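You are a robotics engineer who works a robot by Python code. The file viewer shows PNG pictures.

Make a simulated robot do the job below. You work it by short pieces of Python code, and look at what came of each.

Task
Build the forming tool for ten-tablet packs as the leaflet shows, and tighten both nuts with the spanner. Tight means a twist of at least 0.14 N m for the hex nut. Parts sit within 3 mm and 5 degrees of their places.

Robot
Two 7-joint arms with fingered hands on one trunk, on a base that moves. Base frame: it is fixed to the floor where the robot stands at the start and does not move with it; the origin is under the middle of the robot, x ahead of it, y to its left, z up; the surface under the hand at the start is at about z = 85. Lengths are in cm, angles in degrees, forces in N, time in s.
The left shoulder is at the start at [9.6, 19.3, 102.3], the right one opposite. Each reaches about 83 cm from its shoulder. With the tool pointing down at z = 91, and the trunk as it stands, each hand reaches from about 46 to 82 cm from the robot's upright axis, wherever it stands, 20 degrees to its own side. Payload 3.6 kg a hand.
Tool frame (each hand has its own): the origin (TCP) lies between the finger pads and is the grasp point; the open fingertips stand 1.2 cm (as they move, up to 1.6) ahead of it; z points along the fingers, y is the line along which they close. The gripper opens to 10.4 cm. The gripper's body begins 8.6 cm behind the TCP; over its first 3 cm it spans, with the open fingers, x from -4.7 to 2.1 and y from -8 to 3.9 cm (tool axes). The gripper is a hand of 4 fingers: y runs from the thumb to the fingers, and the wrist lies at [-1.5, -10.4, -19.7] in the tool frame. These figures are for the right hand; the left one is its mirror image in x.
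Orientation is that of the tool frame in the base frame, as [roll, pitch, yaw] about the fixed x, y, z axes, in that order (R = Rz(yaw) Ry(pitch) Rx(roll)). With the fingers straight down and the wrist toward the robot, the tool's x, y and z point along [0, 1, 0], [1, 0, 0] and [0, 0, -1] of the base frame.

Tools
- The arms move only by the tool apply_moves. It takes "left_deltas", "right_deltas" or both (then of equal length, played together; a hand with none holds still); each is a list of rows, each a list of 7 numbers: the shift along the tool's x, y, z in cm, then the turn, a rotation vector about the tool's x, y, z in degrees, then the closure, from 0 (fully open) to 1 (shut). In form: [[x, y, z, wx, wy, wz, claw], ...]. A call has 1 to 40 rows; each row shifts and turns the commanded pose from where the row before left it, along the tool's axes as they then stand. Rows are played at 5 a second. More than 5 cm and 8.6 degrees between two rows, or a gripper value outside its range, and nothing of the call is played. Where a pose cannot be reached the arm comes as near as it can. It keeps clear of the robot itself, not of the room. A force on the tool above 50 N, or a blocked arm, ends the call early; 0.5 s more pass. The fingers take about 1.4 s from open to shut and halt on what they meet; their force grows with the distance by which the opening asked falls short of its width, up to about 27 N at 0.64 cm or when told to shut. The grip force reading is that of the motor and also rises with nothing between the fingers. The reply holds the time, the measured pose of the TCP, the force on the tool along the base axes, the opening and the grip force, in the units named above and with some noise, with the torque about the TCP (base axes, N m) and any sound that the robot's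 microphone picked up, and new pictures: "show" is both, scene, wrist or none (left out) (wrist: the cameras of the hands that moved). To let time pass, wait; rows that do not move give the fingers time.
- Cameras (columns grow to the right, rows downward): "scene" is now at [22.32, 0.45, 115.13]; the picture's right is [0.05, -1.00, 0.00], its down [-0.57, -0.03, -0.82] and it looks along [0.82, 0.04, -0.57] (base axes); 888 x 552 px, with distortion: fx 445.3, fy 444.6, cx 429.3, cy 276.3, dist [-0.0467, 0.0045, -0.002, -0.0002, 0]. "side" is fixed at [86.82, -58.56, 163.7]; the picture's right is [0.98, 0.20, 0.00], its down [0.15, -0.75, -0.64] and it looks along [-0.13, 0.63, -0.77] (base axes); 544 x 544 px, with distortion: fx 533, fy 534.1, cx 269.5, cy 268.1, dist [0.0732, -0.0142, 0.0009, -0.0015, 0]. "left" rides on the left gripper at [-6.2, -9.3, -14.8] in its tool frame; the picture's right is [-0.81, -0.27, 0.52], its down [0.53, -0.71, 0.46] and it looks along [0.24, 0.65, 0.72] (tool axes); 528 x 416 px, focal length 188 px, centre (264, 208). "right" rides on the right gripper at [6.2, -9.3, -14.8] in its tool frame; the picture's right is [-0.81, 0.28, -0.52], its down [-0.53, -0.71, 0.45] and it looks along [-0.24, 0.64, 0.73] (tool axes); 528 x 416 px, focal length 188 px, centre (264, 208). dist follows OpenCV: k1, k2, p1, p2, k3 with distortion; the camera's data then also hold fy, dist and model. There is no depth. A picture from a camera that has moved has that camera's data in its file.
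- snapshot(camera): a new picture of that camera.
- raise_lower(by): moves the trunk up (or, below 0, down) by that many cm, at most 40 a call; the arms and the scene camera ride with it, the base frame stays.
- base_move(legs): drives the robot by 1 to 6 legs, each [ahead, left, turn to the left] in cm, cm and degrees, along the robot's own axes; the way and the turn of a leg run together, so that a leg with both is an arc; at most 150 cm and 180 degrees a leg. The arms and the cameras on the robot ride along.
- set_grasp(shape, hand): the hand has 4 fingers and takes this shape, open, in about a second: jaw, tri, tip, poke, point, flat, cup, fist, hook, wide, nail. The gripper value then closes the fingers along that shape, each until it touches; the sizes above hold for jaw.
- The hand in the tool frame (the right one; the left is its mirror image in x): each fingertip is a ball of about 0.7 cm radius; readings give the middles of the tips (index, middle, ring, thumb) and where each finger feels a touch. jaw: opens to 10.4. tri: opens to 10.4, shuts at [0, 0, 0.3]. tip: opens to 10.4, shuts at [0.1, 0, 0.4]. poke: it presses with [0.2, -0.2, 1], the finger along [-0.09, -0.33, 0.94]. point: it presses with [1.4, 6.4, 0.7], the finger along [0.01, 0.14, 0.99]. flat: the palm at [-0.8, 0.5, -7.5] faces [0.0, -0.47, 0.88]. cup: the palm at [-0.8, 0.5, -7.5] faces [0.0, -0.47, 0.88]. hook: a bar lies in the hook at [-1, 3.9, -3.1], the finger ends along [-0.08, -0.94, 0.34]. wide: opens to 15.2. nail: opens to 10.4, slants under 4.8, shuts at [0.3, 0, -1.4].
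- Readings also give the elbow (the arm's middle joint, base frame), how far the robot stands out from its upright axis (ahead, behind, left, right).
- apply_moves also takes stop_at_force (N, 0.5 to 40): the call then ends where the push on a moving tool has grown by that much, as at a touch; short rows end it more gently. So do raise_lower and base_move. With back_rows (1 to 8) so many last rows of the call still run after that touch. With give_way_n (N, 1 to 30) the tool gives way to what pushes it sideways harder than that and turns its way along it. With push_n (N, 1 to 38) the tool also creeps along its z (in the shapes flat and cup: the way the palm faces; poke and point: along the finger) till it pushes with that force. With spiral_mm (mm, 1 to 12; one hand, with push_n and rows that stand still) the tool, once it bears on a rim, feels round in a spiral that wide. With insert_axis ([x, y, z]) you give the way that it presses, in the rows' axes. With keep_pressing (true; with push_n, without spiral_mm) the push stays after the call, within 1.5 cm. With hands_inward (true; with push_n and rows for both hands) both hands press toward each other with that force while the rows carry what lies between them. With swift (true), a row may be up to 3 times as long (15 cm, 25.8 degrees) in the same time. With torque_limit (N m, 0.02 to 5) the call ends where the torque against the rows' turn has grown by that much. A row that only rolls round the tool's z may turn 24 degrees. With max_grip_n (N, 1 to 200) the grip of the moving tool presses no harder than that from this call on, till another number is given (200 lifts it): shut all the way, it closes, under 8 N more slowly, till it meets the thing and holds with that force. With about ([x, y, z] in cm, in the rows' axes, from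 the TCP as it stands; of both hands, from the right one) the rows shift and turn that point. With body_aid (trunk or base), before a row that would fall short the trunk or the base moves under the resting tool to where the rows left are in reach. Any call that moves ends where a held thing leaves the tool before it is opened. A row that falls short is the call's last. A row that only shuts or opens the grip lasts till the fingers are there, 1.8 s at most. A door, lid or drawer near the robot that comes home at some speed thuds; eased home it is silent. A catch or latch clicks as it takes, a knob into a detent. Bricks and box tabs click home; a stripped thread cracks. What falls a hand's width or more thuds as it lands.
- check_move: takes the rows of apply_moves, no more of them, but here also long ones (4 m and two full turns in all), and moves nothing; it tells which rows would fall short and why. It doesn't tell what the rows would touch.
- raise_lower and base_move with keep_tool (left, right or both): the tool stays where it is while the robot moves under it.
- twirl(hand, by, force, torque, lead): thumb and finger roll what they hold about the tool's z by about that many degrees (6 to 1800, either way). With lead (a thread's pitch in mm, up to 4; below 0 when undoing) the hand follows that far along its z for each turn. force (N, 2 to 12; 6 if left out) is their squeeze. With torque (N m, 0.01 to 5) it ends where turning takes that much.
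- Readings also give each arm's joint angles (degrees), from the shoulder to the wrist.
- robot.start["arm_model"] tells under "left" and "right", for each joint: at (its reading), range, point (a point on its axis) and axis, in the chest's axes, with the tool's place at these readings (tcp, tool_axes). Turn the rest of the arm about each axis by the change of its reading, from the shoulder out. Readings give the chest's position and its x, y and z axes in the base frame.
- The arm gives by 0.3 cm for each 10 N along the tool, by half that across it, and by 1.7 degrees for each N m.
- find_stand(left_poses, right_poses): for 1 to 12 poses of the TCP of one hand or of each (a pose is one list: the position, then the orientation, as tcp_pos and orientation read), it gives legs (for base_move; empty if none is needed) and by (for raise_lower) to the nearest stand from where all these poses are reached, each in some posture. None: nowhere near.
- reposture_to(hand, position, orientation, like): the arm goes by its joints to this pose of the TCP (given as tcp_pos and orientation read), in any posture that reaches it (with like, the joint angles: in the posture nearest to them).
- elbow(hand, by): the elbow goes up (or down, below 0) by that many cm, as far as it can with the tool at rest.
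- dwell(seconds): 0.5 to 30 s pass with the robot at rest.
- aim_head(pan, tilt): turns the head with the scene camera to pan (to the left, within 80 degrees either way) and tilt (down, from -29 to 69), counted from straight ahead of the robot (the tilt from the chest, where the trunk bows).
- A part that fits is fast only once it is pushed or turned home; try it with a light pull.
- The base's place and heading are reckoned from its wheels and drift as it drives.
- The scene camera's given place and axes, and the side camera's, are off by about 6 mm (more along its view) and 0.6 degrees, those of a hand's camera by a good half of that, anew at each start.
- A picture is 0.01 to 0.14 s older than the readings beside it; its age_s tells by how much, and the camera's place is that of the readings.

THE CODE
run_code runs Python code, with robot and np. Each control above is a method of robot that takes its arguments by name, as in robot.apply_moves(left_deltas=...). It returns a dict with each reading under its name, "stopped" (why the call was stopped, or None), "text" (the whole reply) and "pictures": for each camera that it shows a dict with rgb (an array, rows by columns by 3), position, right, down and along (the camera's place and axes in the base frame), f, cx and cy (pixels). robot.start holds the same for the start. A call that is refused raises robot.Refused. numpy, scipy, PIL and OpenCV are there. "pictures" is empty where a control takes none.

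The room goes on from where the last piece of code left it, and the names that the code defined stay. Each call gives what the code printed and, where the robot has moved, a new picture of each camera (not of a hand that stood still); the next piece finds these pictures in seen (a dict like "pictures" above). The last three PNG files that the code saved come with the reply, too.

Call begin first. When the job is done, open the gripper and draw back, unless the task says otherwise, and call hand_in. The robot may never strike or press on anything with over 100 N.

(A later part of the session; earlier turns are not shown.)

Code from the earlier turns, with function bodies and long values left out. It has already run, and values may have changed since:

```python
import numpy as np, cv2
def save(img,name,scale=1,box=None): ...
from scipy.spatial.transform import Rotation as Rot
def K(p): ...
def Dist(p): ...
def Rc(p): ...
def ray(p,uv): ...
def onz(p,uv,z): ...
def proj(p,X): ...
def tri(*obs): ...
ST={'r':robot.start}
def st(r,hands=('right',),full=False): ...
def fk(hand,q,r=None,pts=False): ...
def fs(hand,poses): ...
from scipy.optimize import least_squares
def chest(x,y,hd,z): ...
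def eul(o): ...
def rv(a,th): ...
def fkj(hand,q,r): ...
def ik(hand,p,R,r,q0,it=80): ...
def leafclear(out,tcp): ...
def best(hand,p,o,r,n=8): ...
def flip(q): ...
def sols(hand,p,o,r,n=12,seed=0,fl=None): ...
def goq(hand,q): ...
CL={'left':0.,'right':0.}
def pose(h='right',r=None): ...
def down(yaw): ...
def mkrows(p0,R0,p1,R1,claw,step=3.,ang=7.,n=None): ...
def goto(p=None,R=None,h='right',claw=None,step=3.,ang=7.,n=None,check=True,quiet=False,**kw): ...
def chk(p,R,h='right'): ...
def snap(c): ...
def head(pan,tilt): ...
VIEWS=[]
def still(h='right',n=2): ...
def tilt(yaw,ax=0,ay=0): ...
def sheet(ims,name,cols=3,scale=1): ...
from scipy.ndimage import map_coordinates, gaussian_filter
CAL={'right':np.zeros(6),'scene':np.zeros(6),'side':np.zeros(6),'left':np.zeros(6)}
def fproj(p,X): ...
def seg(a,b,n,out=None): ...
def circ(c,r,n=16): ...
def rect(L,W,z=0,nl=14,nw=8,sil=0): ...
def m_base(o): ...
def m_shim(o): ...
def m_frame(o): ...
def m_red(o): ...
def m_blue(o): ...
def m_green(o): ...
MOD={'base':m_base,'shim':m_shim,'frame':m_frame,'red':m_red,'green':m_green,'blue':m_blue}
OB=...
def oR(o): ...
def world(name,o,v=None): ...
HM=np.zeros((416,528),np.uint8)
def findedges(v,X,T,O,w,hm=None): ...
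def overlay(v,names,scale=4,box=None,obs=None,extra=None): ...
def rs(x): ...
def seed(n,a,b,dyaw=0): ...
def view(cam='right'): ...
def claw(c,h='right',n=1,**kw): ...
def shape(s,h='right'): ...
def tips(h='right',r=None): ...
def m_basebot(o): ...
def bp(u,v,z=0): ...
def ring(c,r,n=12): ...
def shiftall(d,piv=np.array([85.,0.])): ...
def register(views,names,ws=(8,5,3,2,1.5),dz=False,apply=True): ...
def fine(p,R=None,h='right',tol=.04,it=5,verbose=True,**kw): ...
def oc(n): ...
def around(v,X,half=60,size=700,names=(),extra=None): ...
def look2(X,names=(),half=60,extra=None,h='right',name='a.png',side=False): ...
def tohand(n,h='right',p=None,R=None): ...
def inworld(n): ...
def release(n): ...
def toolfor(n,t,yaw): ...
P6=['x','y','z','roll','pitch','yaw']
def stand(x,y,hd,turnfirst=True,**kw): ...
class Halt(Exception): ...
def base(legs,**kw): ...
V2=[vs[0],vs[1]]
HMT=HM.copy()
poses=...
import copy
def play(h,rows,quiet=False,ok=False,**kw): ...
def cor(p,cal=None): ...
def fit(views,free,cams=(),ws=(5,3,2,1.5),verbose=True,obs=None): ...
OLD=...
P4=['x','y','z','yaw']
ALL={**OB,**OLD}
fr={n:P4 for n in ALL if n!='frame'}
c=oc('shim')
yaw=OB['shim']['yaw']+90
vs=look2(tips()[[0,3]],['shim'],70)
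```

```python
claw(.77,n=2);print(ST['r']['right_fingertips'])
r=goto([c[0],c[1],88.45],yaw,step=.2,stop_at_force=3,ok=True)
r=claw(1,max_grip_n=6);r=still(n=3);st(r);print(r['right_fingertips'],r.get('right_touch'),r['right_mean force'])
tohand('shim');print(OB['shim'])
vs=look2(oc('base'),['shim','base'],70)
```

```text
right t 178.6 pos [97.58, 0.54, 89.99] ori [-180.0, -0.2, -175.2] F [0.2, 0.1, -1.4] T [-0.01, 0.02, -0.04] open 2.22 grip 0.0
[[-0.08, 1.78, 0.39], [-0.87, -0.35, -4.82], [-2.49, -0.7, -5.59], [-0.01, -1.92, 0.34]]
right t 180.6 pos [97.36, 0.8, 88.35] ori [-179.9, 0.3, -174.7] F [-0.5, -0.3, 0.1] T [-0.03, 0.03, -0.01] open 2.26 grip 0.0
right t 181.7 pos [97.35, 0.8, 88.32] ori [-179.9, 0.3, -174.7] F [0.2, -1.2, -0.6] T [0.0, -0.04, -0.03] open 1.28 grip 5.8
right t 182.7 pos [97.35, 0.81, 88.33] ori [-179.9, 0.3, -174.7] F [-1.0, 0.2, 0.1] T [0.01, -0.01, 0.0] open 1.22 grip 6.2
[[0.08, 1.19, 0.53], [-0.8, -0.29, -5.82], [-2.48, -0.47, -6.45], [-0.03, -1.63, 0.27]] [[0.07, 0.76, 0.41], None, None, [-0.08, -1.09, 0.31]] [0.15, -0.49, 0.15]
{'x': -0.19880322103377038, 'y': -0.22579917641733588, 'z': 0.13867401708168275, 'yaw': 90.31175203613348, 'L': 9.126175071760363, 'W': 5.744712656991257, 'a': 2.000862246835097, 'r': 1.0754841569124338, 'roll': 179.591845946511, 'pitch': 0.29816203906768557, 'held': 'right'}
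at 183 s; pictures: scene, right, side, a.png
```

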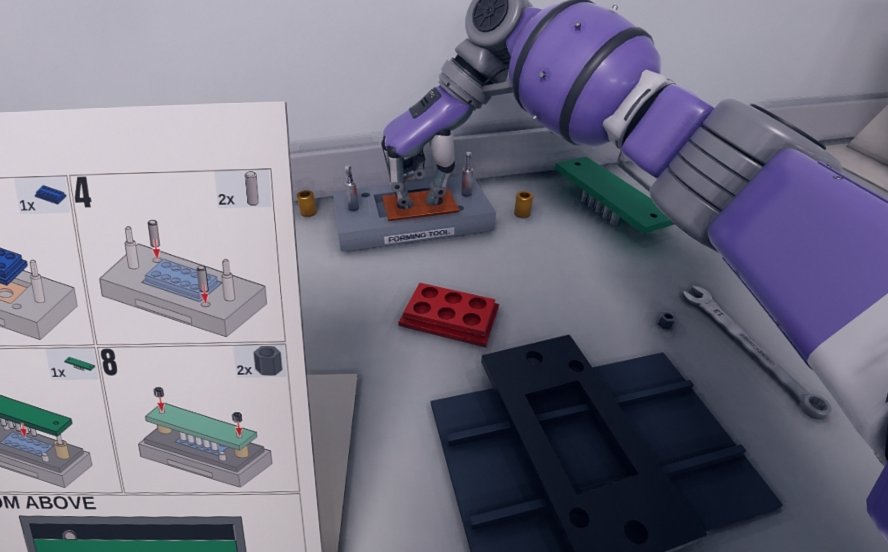

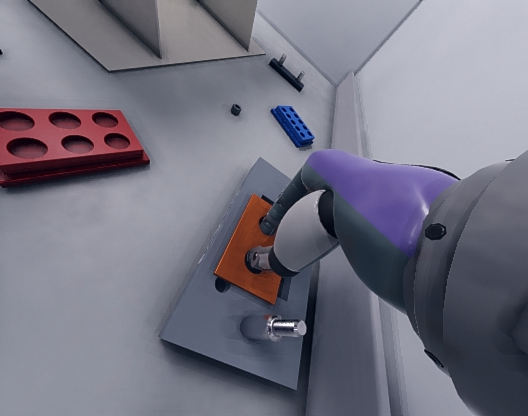

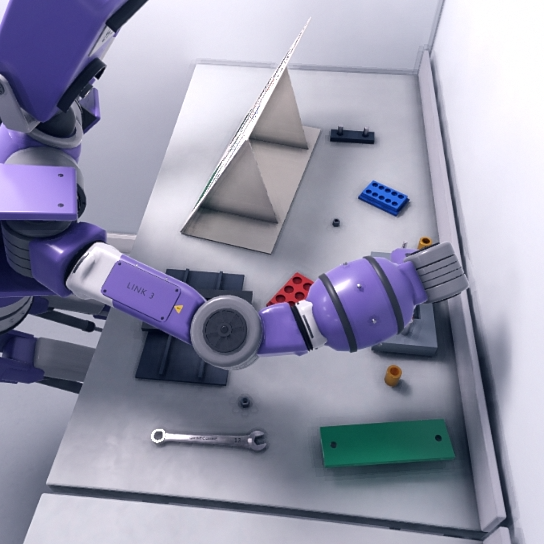

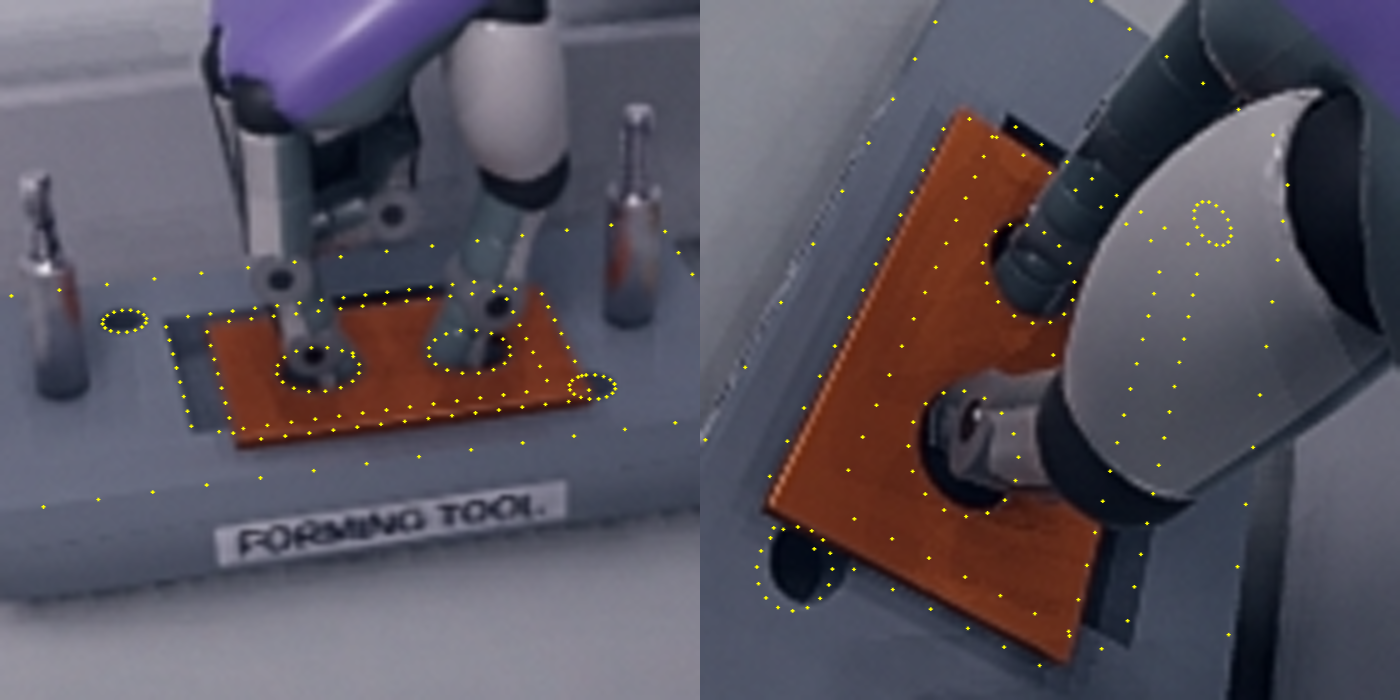

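```python
def findedges(v,X,T,O,w,name=None):
    p=cor(v);uv=fproj(p,X);uv2=fproj(p,X+0.05*T);t=uv2-uv;t/=np.linalg.norm(t,axis=1)[:,None]+1e-9;n=np.c_[-t[:,1],t[:,0]]
    H,W=v['rgb'].shape[:2]
    ok=((X-p['position'])@p['along']>3)&(uv[:,0]>w+2)&(uv[:,0]<W-w-3)&(uv[:,1]>w+2)&(uv[:,1]<H-w-3)
    ok&=np.sum(O*(p['position']-X),1)<=0.3
    for m in (v.get('mask',HM if v['cam']=='right' else (HM[:,::-1] if v['cam']=='left' else None)),v.get('masks',{}).get(name)):
        if m is not None: ok&=m[np.clip(uv[:,1],0,H-1).astype(int),np.clip(uv[:,0],0,W-1).astype(int)]==0
    if 'fl' not in v:
        from scipy.ndimage import spline_filter
        v['fl']=gaussian_filter(np.sqrt(v['rgb'].astype(float)*255),(0.6,0.6,0))
    if 'sp' not in v:
        from scipy.ndimage import spline_filter
        v['sp']=[spline_filter(v['fl'][:,:,c]) for c in range(3)]
    s=np.arange(-w-.5,w+.51,.25);idx=np.where(ok)[0]
    if len(idx)==0: return idx,np.zeros((0,2)),np.zeros((0,2))
    G=uv[idx,None]+n[idx,None]*s[None,:,None]
    I=np.stack([map_coordinates(v['sp'][c],[G[...,1],G[...,0]],order=3,mode='mirror',prefilter=False) for c in range(3)],-1)
    g=np.linalg.norm(I[:,4:]-I[:,:-4],axis=2);sm=s[2:-2]
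    k=np.argmax(g*np.exp(-.5*(sm/(w*1.0))**2*(w>2.1)),1);ar=np.arange(len(idx))
    for _ in range(4):
        k=np.clip(k,1,len(sm)-2);k=k+(g[ar,k+1]>g[ar,k])*1-((g[ar,k-1]>g[ar,k])&(g[ar,k+1]<=g[ar,k]))*1
    good=(k>0)&(k<len(sm)-1);k=np.clip(k,1,len(sm)-2);good&=g[ar,k]>5
    a,b,c=g[ar,k-1],g[ar,k],g[ar,k+1];off=sm[k]+.25*np.clip(.5*(a-c)/(a-2*b+c-1e-9),-1,1)
    return idx[good],(uv[idx]+n[idx]*off[:,None])[good],n[idx][good]
def fit(views,free,cams=(),ws=(5,3,2,1.5),verbose=True,obs=None,prior=None):
    obs=obs or OB
    keys=[(n,k) for n in free for k in free[n]]
    def setx(x):
        for (n,k),a in zip(keys,x): obs[n][k]=float(a)
        j=len(keys)
        for c in cams: m=len(CAL[c]);CAL[c]=np.array(x[j:j+m]);j+=m
    x=np.array([obs[n].get(k,0.) for n,k in keys]+[a for c in cams for a in CAL[c]],float);x0=x.copy()
    pw=np.array([(prior or {}).get(k,0.) for n,k in keys]+[0.]*(len(x)-len(keys)))
    for w in ws:
        M=[[ (n,)+findedges(v,*world(n,obs[n],v),w,n) for n in free if n not in v.get('skip',())] for v in views]
        def res(x,split=False):
            setx(x);Wd={n:world(n,obs[n])[0] for n in free if not obs[n].get('held')};out=[]
            for v,m in zip(views,M):
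                p=cor(v);o=[np.sum((fproj(p,(Wd[n] if n in Wd else world(n,obs[n],v)[0])[i])-e)*nn,1) for n,i,e,nn in m if len(i)]
                out.append(np.concatenate(o) if o else np.zeros(0))
            return out if split else np.concatenate(out+[np.tile((x-x0)*pw/3,9)])
        S=least_squares(res,x,loss='cauchy',f_scale=max(.35,w/5),max_nfev=25);x=S.x;setx(x)
    q=[(len(a),round(float(np.median(abs(a))),2)) for a in res(x,True) if len(a)]
    if verbose:
        print('views n/mad',q)
        for n in free: print(n,{k:round(obs[n][k],2) for k in free[n]})
        for c in cams: print(c,CAL[c])
    return q
def opose(o,v):
    t=np.array([o['x'],o['y'],o['z']]);R=oR(o)
    if o.get('held'): p,Rt=v['tool'][o['held']];t=p+Rt@t;R=Rt@R
    return t,R
def hull(v,X,grow=3):
    m=np.zeros(v['rgb'].shape[:2],np.uint8);p=cor(v);X=X[(X-p['position'])@p['along']>1]
    if len(X)>2: cv2.fillConvexPoly(m,cv2.convexHull(np.clip(fproj(p,X),-3000,3000).astype(np.int32)),1)
    return cv2.dilate(m,np.ones((2*grow+1,2*grow+1),np.uint8))
def boxpts(o,v,L,W,z0,z1):
    t,R=opose(o,v);return np.array([[a*L/2,b*W/2,z] for a in (1,-1) for b in (1,-1) for z in (z0,z1)])@R.T+t
def handmask(v,h='right'):
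    p,R=v['tool'][h];ft=np.array(v['r'][h+'_fingertips']);sx=1 if h=='right' else -1
    m=np.zeros(v['rgb'].shape[:2],np.uint8)
    def cap(a,b,ra,rb):
        D=np.array([[i,j,k] for i in (-1,0,1) for j in (-1,0,1) for k in (-1,0,1) if (i,j,k)!=(0,0,0)],float);D/=np.linalg.norm(D,axis=1)[:,None]
        return hull(v,np.vstack([np.array(a)+ra*D,np.array(b)+rb*D])@R.T+p,1)
    for i in range(3):
        k=np.array([sx*(.6-1.9*i),2.5,-9.]);mid=(ft[i]+k)/2+[0,1.2,0]
        m|=cap(ft[i]+[0,0,.3],mid,.8,1.2)|cap(mid,k,1.2,1.5)
    k=np.array([0,-5,-10.]);mid=(ft[3]*.65+k*.35)+[0,-.6,0]
    m|=cap(ft[3]+[0,0,.3],mid,.9,1.3)|cap(mid,k,1.4,2.2)
    if v['cam']==h:
        b=HM.copy();b[:,:300]=0;m|=b if h=='right' else b[:,::-1]
    else: m|=cap([-sx,2,-10],[-sx*1.5,-10.4,-19.7],3.5,4.5)
    return m
def rel(v,n,box,ref=('base',),free=P6,ws=(4,3,2,1.5),h='right',show=None):
    ob={k:dict(OB[k]) for k in tuple(ref)+(n,)}
    v['mask']=handmask(v,h);v['masks']={k:hull(v,boxpts(ob[n],v,*box)) for k in ref}
    q1=fit([v],{n:free},ws=ws,obs=ob,verbose=False,prior=dict(z=2,roll=.2,pitch=.2))
    v['masks']={k:hull(v,boxpts(ob[n],v,*box)) for k in ref}
    q2=fit([v],{ref[0]:P4},ws=ws,obs=ob,verbose=False,prior=dict(z=3))
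    tb,Rb=opose(ob[ref[0]],v);t,R=opose(ob[n],v);d=Rb.T@(t-tb);e=Rot.from_matrix(Rb.T@R).as_euler('xyz',degrees=True)
    print(v['cam'],'rel',d,e,q1,q2,'ref moved',tb-oc(ref[0]),round(ob[ref[0]]['yaw']-OB[ref[0]]['yaw'],2))
    v['ob']=ob;return d,e
def showrel(vs,size=760):
    sheet([overlay(v,list(v['ob']),size,obs=v['ob']) for v in vs],'a.png',2)
def nudge(dw=(0,0,0),dyaw=0,h='right',step=.3,settle=2,rot=None,**kw):
    p,R=pose(h);R1=(eul([0,0,dyaw]) if rot is None else rot)@R
    return play(h,mkrows(p,R,p+np.array(dw,float),R1,CL[h],step,2)+[[0,0,0,0,0,0,CL[h]]]*settle,**kw)
def bvec(u,v,z=0): return oR(OB['base'])@np.array([u,v,z],float)
SB=(9.13,5.74,0,-.35)
for v in vs: d,e=rel(v,'shim',SB)
showrel(vs)
```

```text
scene rel [-0.97  0.97  0.21] [-0.82 -0.46  0.29] [(15, 0.12)] [(38, 0.09)] ref moved [-0.01  0.03  0.04] -0.05
right rel [-0.84  1.19  0.34] [-1.2  -0.24 -1.27] [(8, 0.21)] [(23, 0.08)] ref moved [0.1  0.21 0.02] 0.24
at 183 s; pictures: a.png
```

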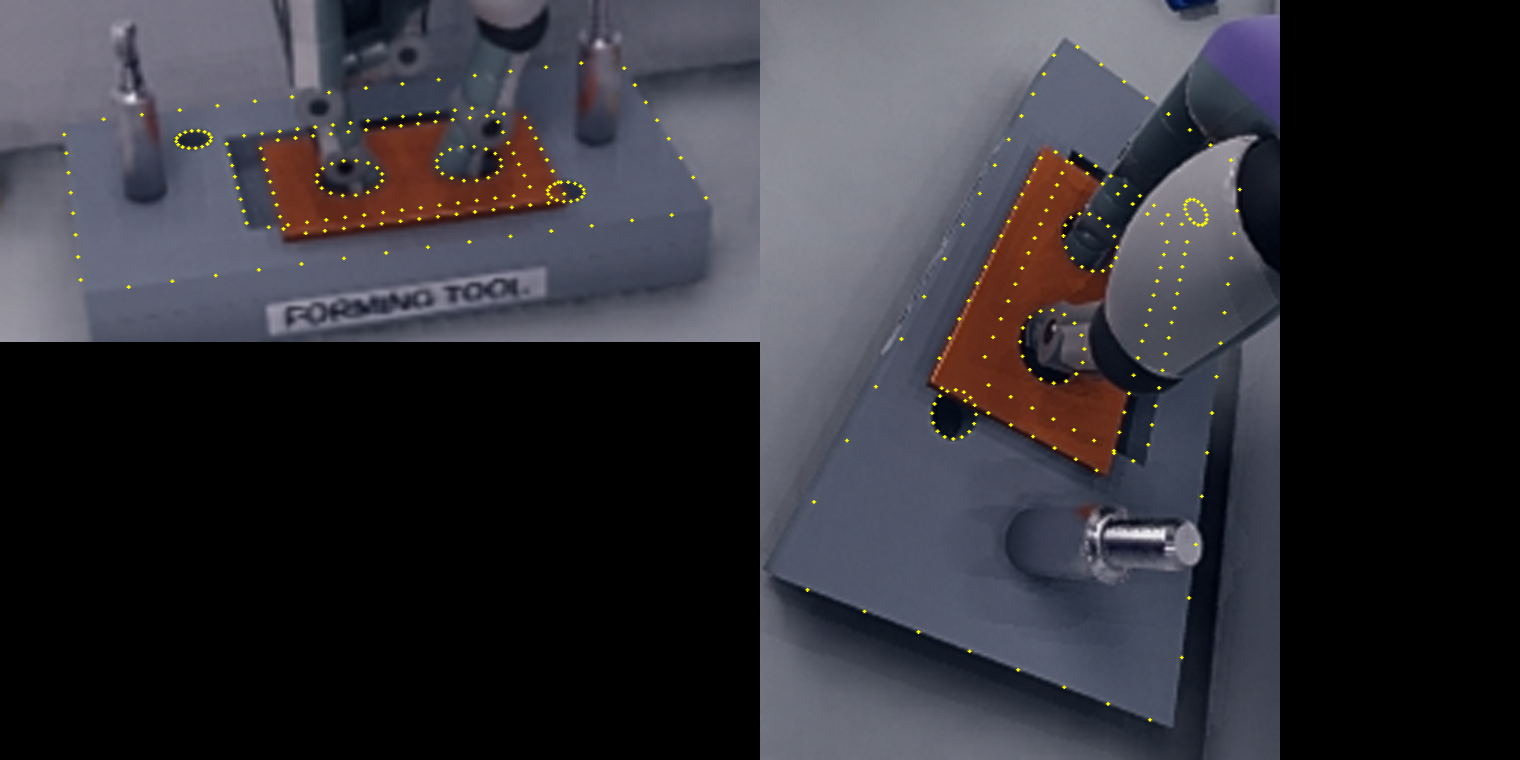

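```python
def slab(L,W,t,nl=30,nw=16): return rect(L,W,0,nl,nw,sil=1)+rect(L,W,-t,nl,nw,sil=-1)
def m_shim(o): return slab(o['L'],o['W'],o.get('t',.35))+[circ((s*o['a'],0,0),o['r'],20) for s in (1,-1)]
def m_base(o): return rect(o['L'],o['W'],0,30,20,sil=1)+rect(o['pl'],o['pw'],0,20,14)+[circ((s*o['da'],-s*o['db'],0),o['dr'],20) for s in (1,-1)]
MOD.update(shim=m_shim,base=m_base)
for v in vs: d,e=rel(v,'shim',SB)
nudge(bvec(.7,-.85,.08),.5,step=.15,stop_at_force=5)
vs=[view('scene'),view('right')]
for v in vs: d,e=rel(v,'shim',SB)
showrel(vs)
```

```text
scene rel [-1.01  0.71  0.08] [-0.41  0.05 -0.56] [(72, 0.09)] [(65, 0.07)] ref moved [-0.02  0.03  0.05] 0.02
right rel [-0.69  1.13  0.17] [-0.32 -0.11 -0.47] [(56, 0.12)] [(46, 0.06)] ref moved [0.11 0.21 0.03] 0.18
right t 184.9 pos [98.42, 1.54, 88.48] ori [-179.9, 0.2, -174.1] F [0.4, -0.3, 0.1] T [-0.02, 0.02, 0.04] open 1.21 grip 6.3
scene rel [0.16 1.46 1.08] [ 2.83  0.72 -0.11] [(74, 0.1)] [(64, 0.07)] ref moved [-0.    0.03  0.04] 0.09
right rel [0.02 0.12 0.22] [1.45 2.01 1.12] [(53, 0.09)] [(58, 0.09)] ref moved [ 0.11  0.08 -0.03] -0.03
at 185 s; pictures: scene, right, side, a.png
```

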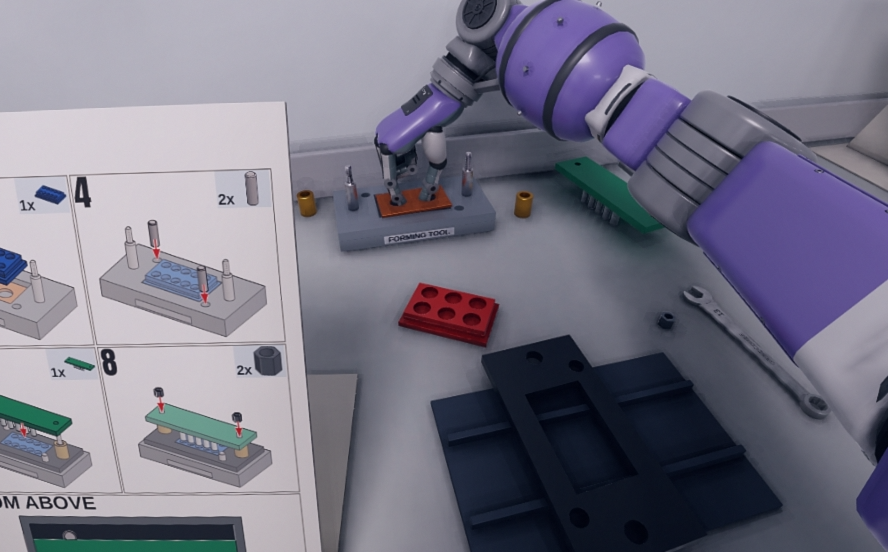

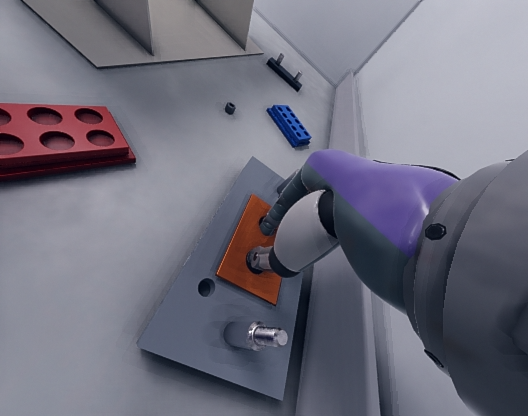

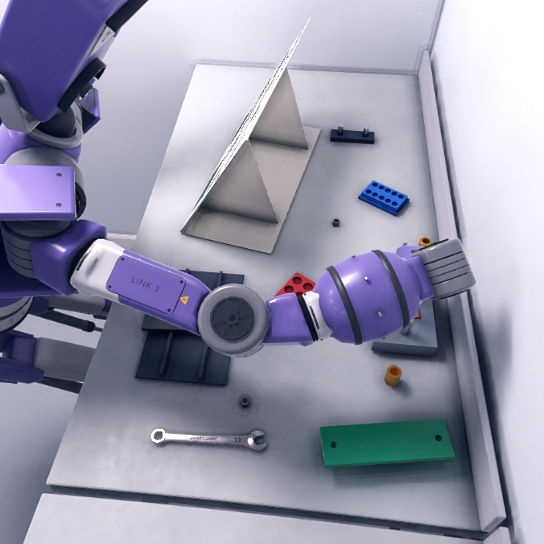

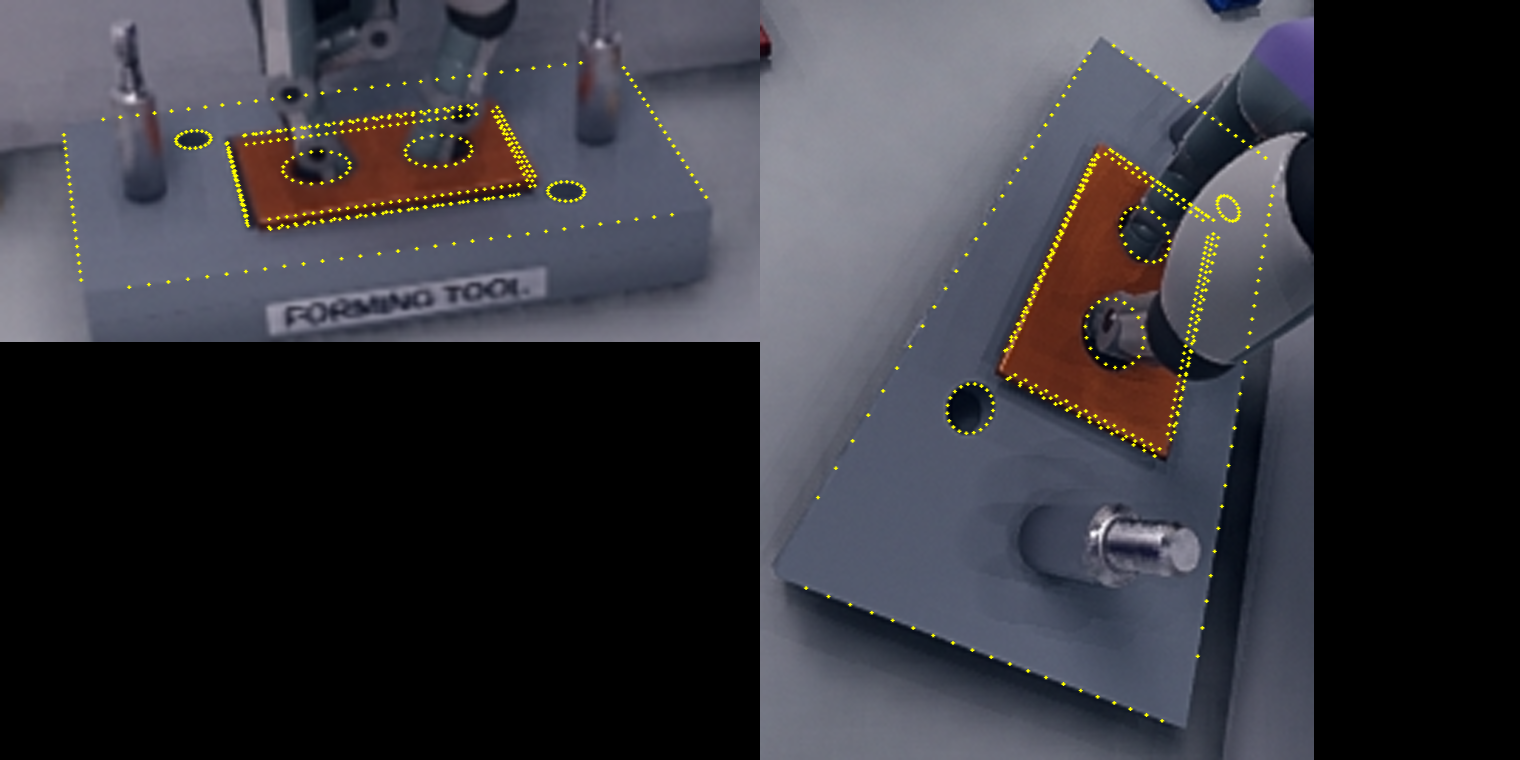

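```python
def anchor(v,ref='base',ws=(4,3,2,1.5),free=P4):
    ob={ref:dict(OB[ref])}
    q=fit([v],{ref:free},ws=ws,obs=ob,verbose=False,prior=dict(z=6 if v['cam']=='scene' else 3))
    t1,R1=opose(ob[ref],v);t0,R0=opose(OB[ref],v);dR=R0@R1.T
    u={k:x for k,x in v.items() if k!='R0'}
    u['position']=t0+dR@(np.array(v['position'])-t1)
    for k in ('right','down','along'): u[k]=dR@np.array(v[k])
    u['tool']=dict(v['tool'])
    if v['cam'] in ('left','right'):
        p,R=v['tool'][v['cam']];u['tool'][v['cam']]=(t0+dR@(p-t1),dR@R)
    u['moved']=(t1-t0,round(ob[ref]['yaw']-OB[ref]['yaw'],2),q);return u
def rel2(n,box,vs=None,h='right',free=P6,ws=(4,3,2,1.5),ref='base',update=True,size=760,prior=None):
    vs=vs or [view('scene'),view(h)];us=[]
    for v in vs:
        v['mask']=handmask(v,h);v['masks']={ref:hull(v,boxpts(OB[n],v,*box),4)};us.append(anchor(v,ref))
    for u in us: u['tool']=us[-1]['tool']
    t,R=opose(OB[n],us[-1]);e=Rot.from_matrix(R).as_euler('xyz',degrees=True)
    o=dict(OB[n]);o.pop('held',None);o.update(x=t[0],y=t[1],z=t[2],roll=e[0],pitch=e[1],yaw=e[2]);ob={n:o,ref:OB[ref]}
    q=fit(us,{n:free},ws=ws,obs=ob,verbose=False,prior=prior or dict(roll=.2,pitch=.2))
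    t,R=opose(o,None);tb,Rb=opose(OB[ref],None);d=Rb.T@(t-tb);e=Rot.from_matrix(Rb.T@R).as_euler('xyz',degrees=True)
    print('rel',d,e,q,[u['moved'] for u in us])
    if update:
        hh=OB[n].get('held');OB[n].pop('held',None);OB[n].update(o)
        if hh: tohand(n,hh,*us[-1]['tool'][hh]);print('  in hand',{k:round(OB[n][k],2) for k in P6})
    sheet([overlay(u,[n,ref],size,obs=ob) for u in us],'a.png',2);ST['us']=us
    return d,e
d,e=rel2('shim',SB,vs)
```

```text
rel [0.05 0.12 0.26] [1.89 0.17 1.27] [(62, 0.18), (50, 0.12)] [(array([0.01, 0.03, 0.03]), 0.1, [(61, 0.07)]), (array([ 0.11,  0.08, -0.03]), -0.02, [(55, 0.08)])]
  in hand {'x': -0.28, 'y': 0.14, 'z': 0.43, 'roll': -177.91, 'pitch': -0.06, 'yaw': 89.1}
at 185 s; pictures: a.png
```

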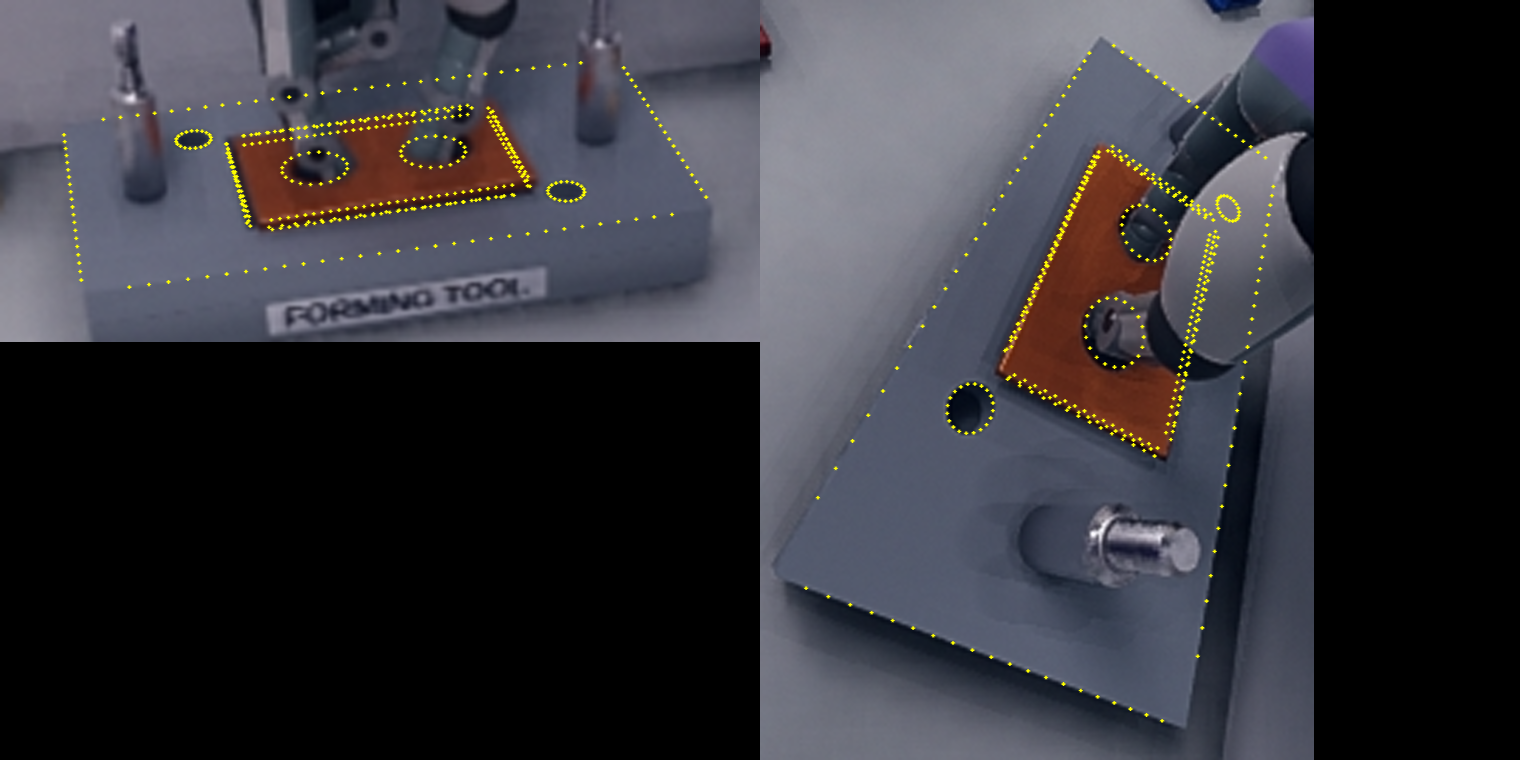

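```python
from scipy.ndimage import spline_filter
_fe=findedges
CHROMA={'shim':(1,0,-1),'blue':(-1,0,1),'green':(-1,1,0)}
def findedges(v,X,T,O,w,name=None):
    k=CHROMA.get(name)
    if k is None: return _fe(v,X,T,O,w,name)
    if 'ch'+name not in v:
        I=gaussian_filter(v['rgb'].astype(float),(.5,.5,0));c=(I@np.array(k,float))/(I.sum(2)+60)*300
        v['ch'+name]=[spline_filter(c),np.zeros_like(c),np.zeros_like(c)]
    u=dict(v);u['sp']=v['ch'+name];u['fl']=0
    return _fe(u,X,T,O,w,name)
d,e=rel2('shim',SB,vs,ws=(5,4,3,2,1.5))
sheet([around(v,oc('base'),55,760,extra=[[0,0,0]]) for v in vs],'b.png',2)
```

```text
rel [-0.11  0.24  0.42] [2.91 0.85 1.26] [(74, 0.13), (53, 0.07)] [(array([0.03, 0.03, 0.02]), 0.05, [(62, 0.07)]), (array([ 0.11,  0.08, -0.03]), -0.03, [(58, 0.09)])]
  in hand {'x': -0.16, 'y': -0.01, 'z': 0.28, 'roll': -176.89, 'pitch': -0.74, 'yaw': 89.12}
at 185 s; pictures: a.png, b.png
```

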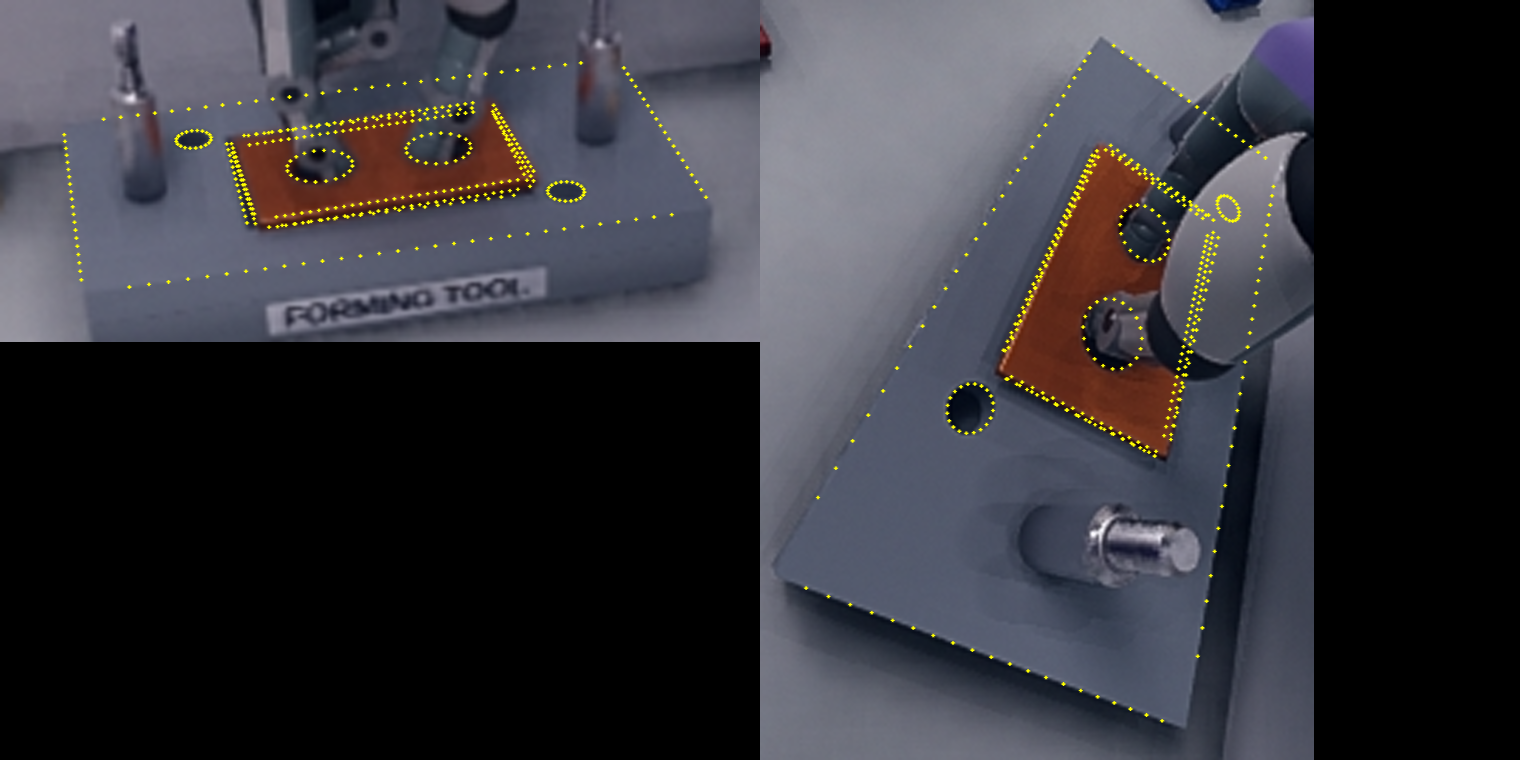

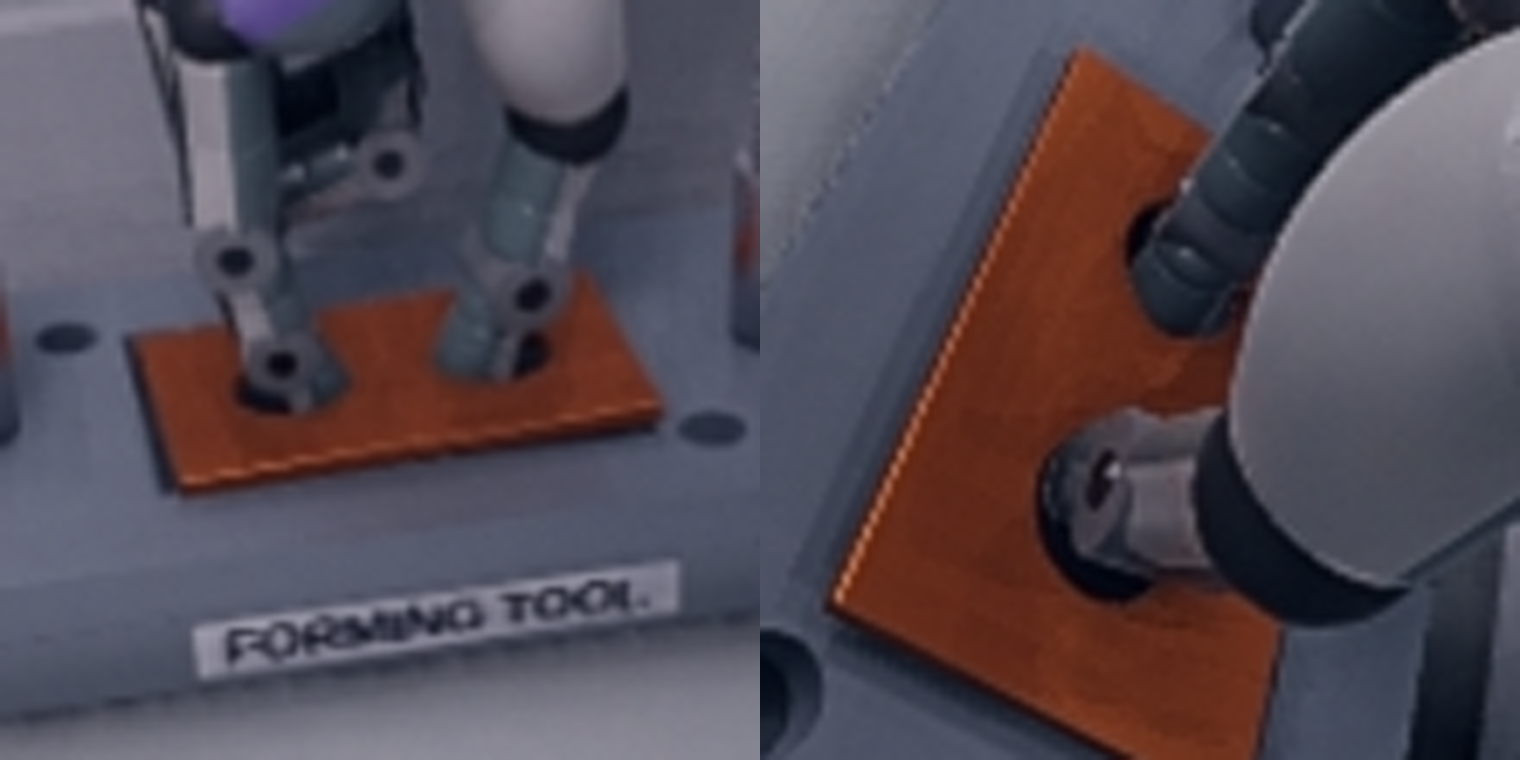

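```python
nudge(bvec(-d[0],-d[1]*.9,0),-e[2],step=.1,stop_at_force=5)
d,e=rel2('shim',SB)
sheet([around(v,oc('base'),55,760,extra=[[0,0,0]]) for v in ST['us']],'a.png',2)
```

```text
right t 186.1 pos [98.59, 1.73, 88.51] ori [-179.8, 0.1, -175.4] F [-0.3, 0.8, -0.3] T [0.0, 0.01, 0.0] open 1.13 grip 6.1
rel [-0.01  0.12  0.4 ] [ 2.59  1.26 -1.62] [(74, 0.14), (60, 0.11)] [(array([0.05, 0.01, 0.02]), 0.05, [(63, 0.08)]), (array([ 0.05,  0.12, -0.06]), 0.04, [(59, 0.1)])]
  in hand {'x': -0.05, 'y': -0.05, 'z': 0.35, 'roll': -177.31, 'pitch': -1.06, 'yaw': 90.64}
at 186 s; pictures: scene, side, a.png
```

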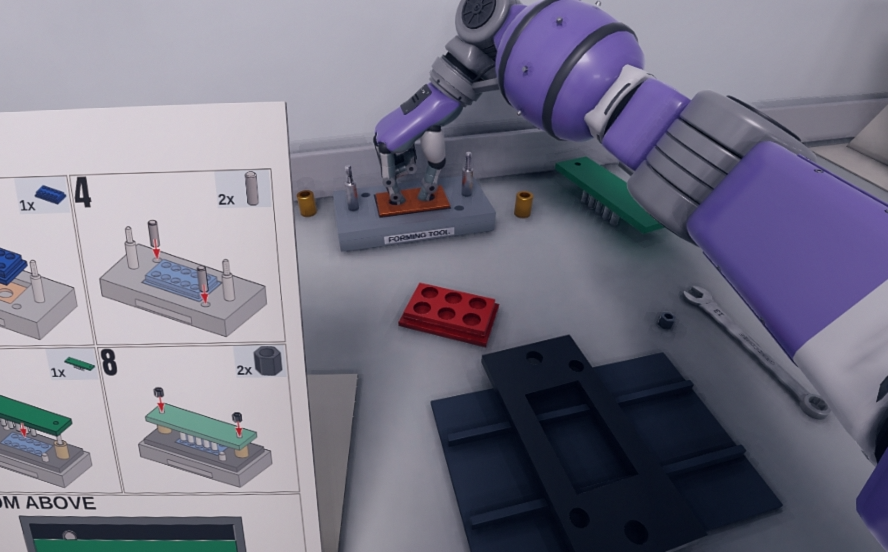

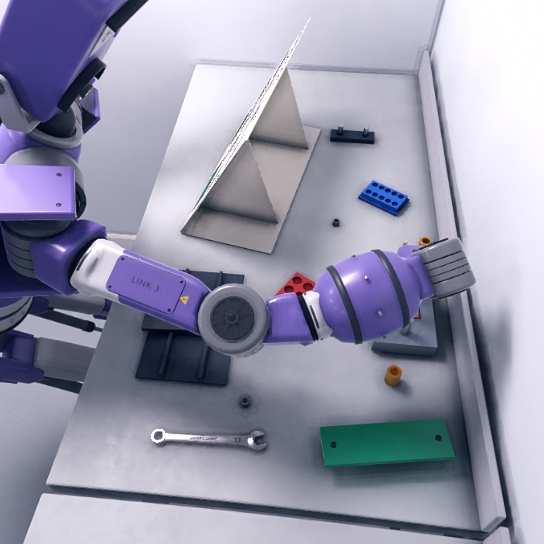

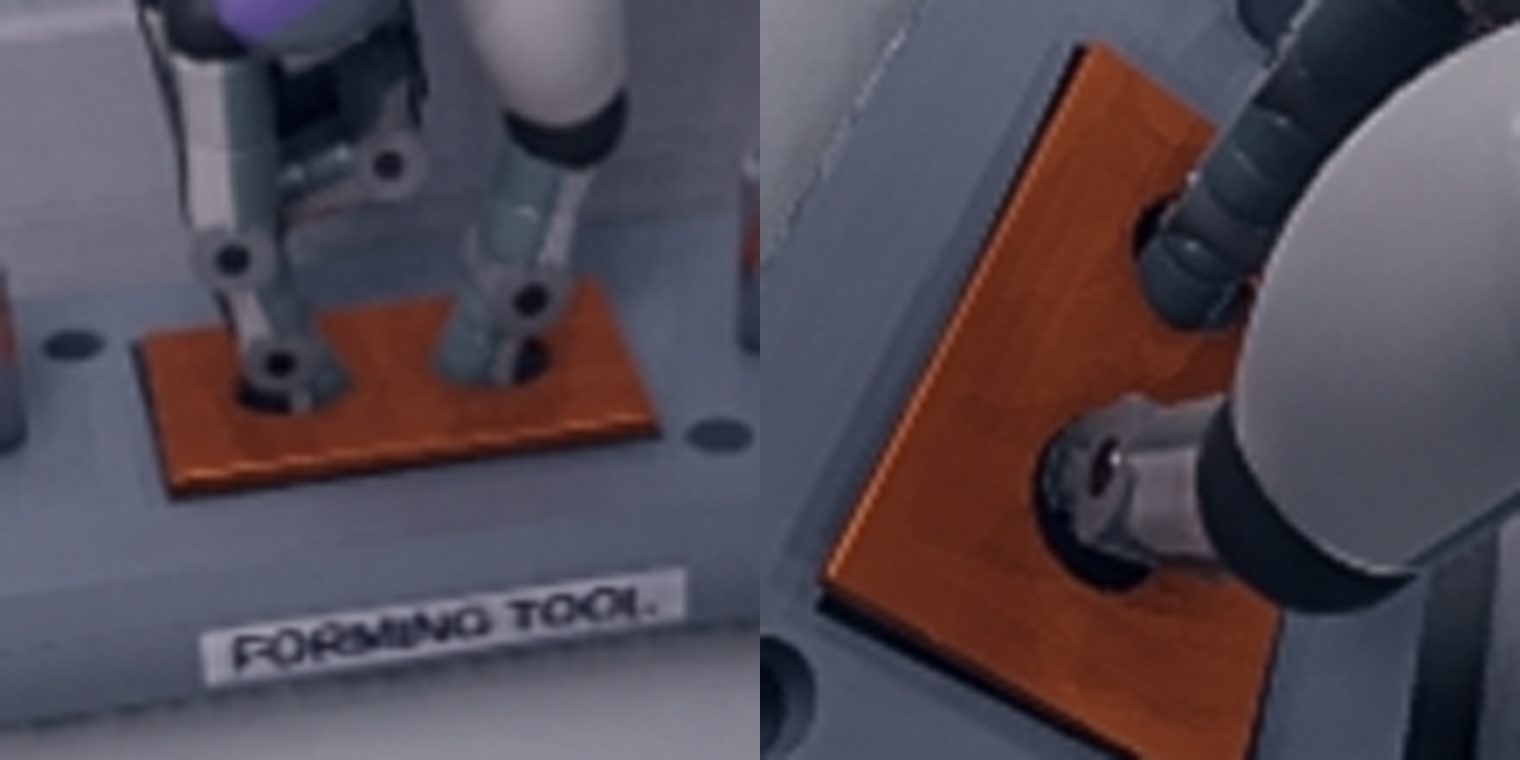

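```python
nudge(bvec(0,-.07,0),.9,step=.1,stop_at_force=5)
d,e=rel2('shim',SB)
r=nudge([0,0,-.3],step=.08,stop_at_force=3,ok=True)
d,e=rel2('shim',SB)
sheet([around(v,oc('base'),55,760,extra=[[0,0,0]]) for v in ST['us']],'a.png',2)
```

```text
right t 186.9 pos [98.61, 1.74, 88.46] ori [-180.0, 0.2, -174.8] F [0.9, 0.3, -1.5] T [-0.02, 0.01, 0.01] open 1.12 grip 6.2
rel [-0.01  0.1   0.38] [ 2.17  1.03 -0.75] [(77, 0.11), (65, 0.11)] [(array([0.04, 0.02, 0.02]), 0.03, [(65, 0.08)]), (array([-0.11,  0.09, -0.01]), 0.09, [(60, 0.09)])]
  in hand {'x': 0.12, 'y': -0.07, 'z': 0.27, 'roll': -177.63, 'pitch': -1.03, 'yaw': 90.32}
right t 188.3 pos [98.5, 1.7, 88.28] ori [-180.0, 0.2, -174.8] F [0.4, -0.5, -0.1] T [0.0, -0.01, -0.01] open 1.12 grip 6.2
rel [0.01 0.04 0.2 ] [ 5.11 -0.33  0.56] [(74, 0.15), (51, 0.07)] [(array([0.03, 0.02, 0.03]), 0.06, [(62, 0.07)]), (array([0.02, 0.09, 0.07]), 0.07, [(58, 0.07)])]
  in hand {'x': -0.18, 'y': -0.03, 'z': 0.19, 'roll': -174.7, 'pitch': 0.33, 'yaw': 89.02}
at 188 s; pictures: scene, side, a.png
```

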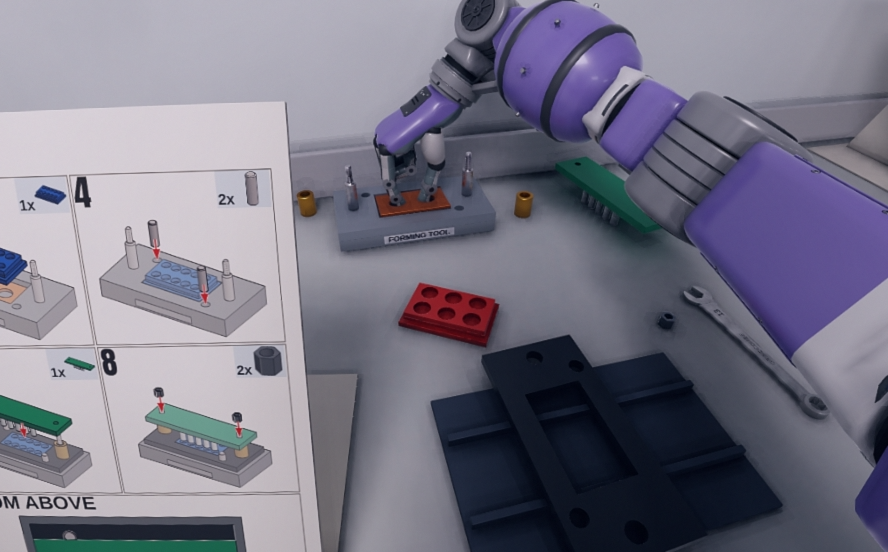

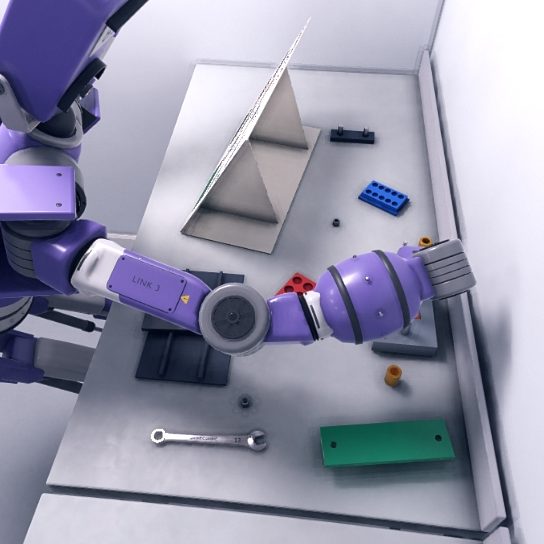

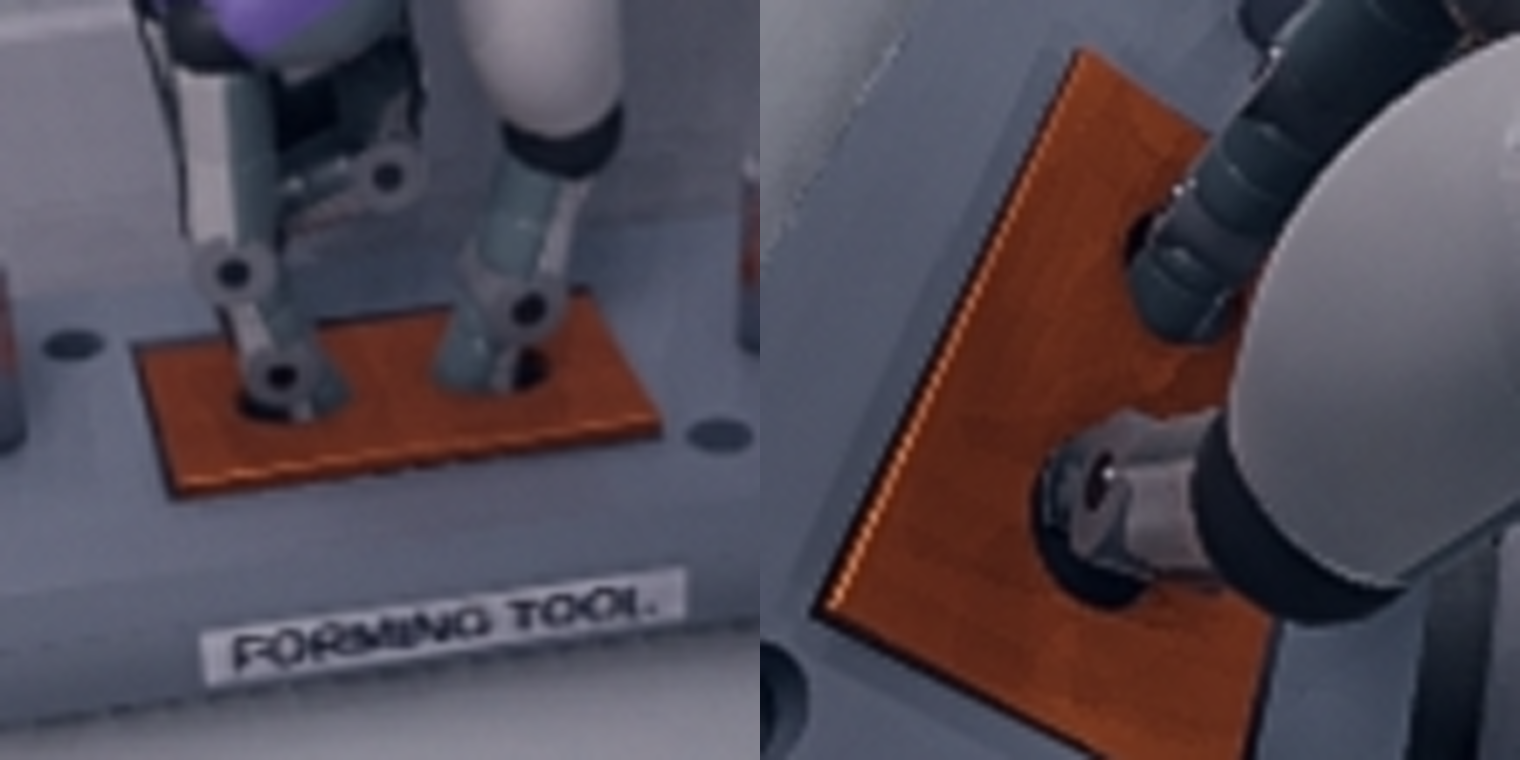

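```python
r=nudge(bvec(0,-.13,0),-.2,step=.06,stop_at_force=3,ok=True)
r=nudge([0,0,-.2],step=.07,stop_at_force=3,ok=True)
d,e=rel2('shim',SB)
claw(.78,n=3)
release('shim');t=bp(0,0,-.6);OB['shim'].update(x=t[0],y=t[1],z=t[2],yaw=OB['base']['yaw'])
vs=[view('scene'),view('right')]
sheet([around(v,oc('base'),55,760,extra=[[0,0,0]]) for v in ST['us']+vs],'a.png',2)
```

```text
right t 189.6 pos [98.57, 1.74, 88.16] ori [-180.0, 0.2, -174.8] F [-0.1, -0.5, 0.3] T [0.02, 0.01, 0.01] open 1.13 grip 5.9
right t 190.8 pos [98.67, 1.7, 88.11] ori [179.9, 0.2, -174.8] F [-0.8, -0.6, 1.4] T [0.01, -0.01, 0.0] open 1.3 grip 6.1
rel [0.04 0.03 0.11] [ 5.13  0.38 -0.18] [(75, 0.32), (53, 0.1)] [(array([0.03, 0.02, 0.02]), 0.05, [(69, 0.07)]), (array([0.06, 0.13, 0.04]), 0.1, [(58, 0.07)])]
  in hand {'x': -0.07, 'y': 0.06, 'z': 0.14, 'roll': -174.67, 'pitch': -0.48, 'yaw': 89.74}
right t 192.4 pos [98.67, 1.69, 88.12] ori [-180.0, 0.2, -174.8] F [0.0, -0.3, 0.2] T [0.0, 0.0, 0.0] open 2.22 grip 0.1
at 192 s; pictures: scene, right, side, a.png
```

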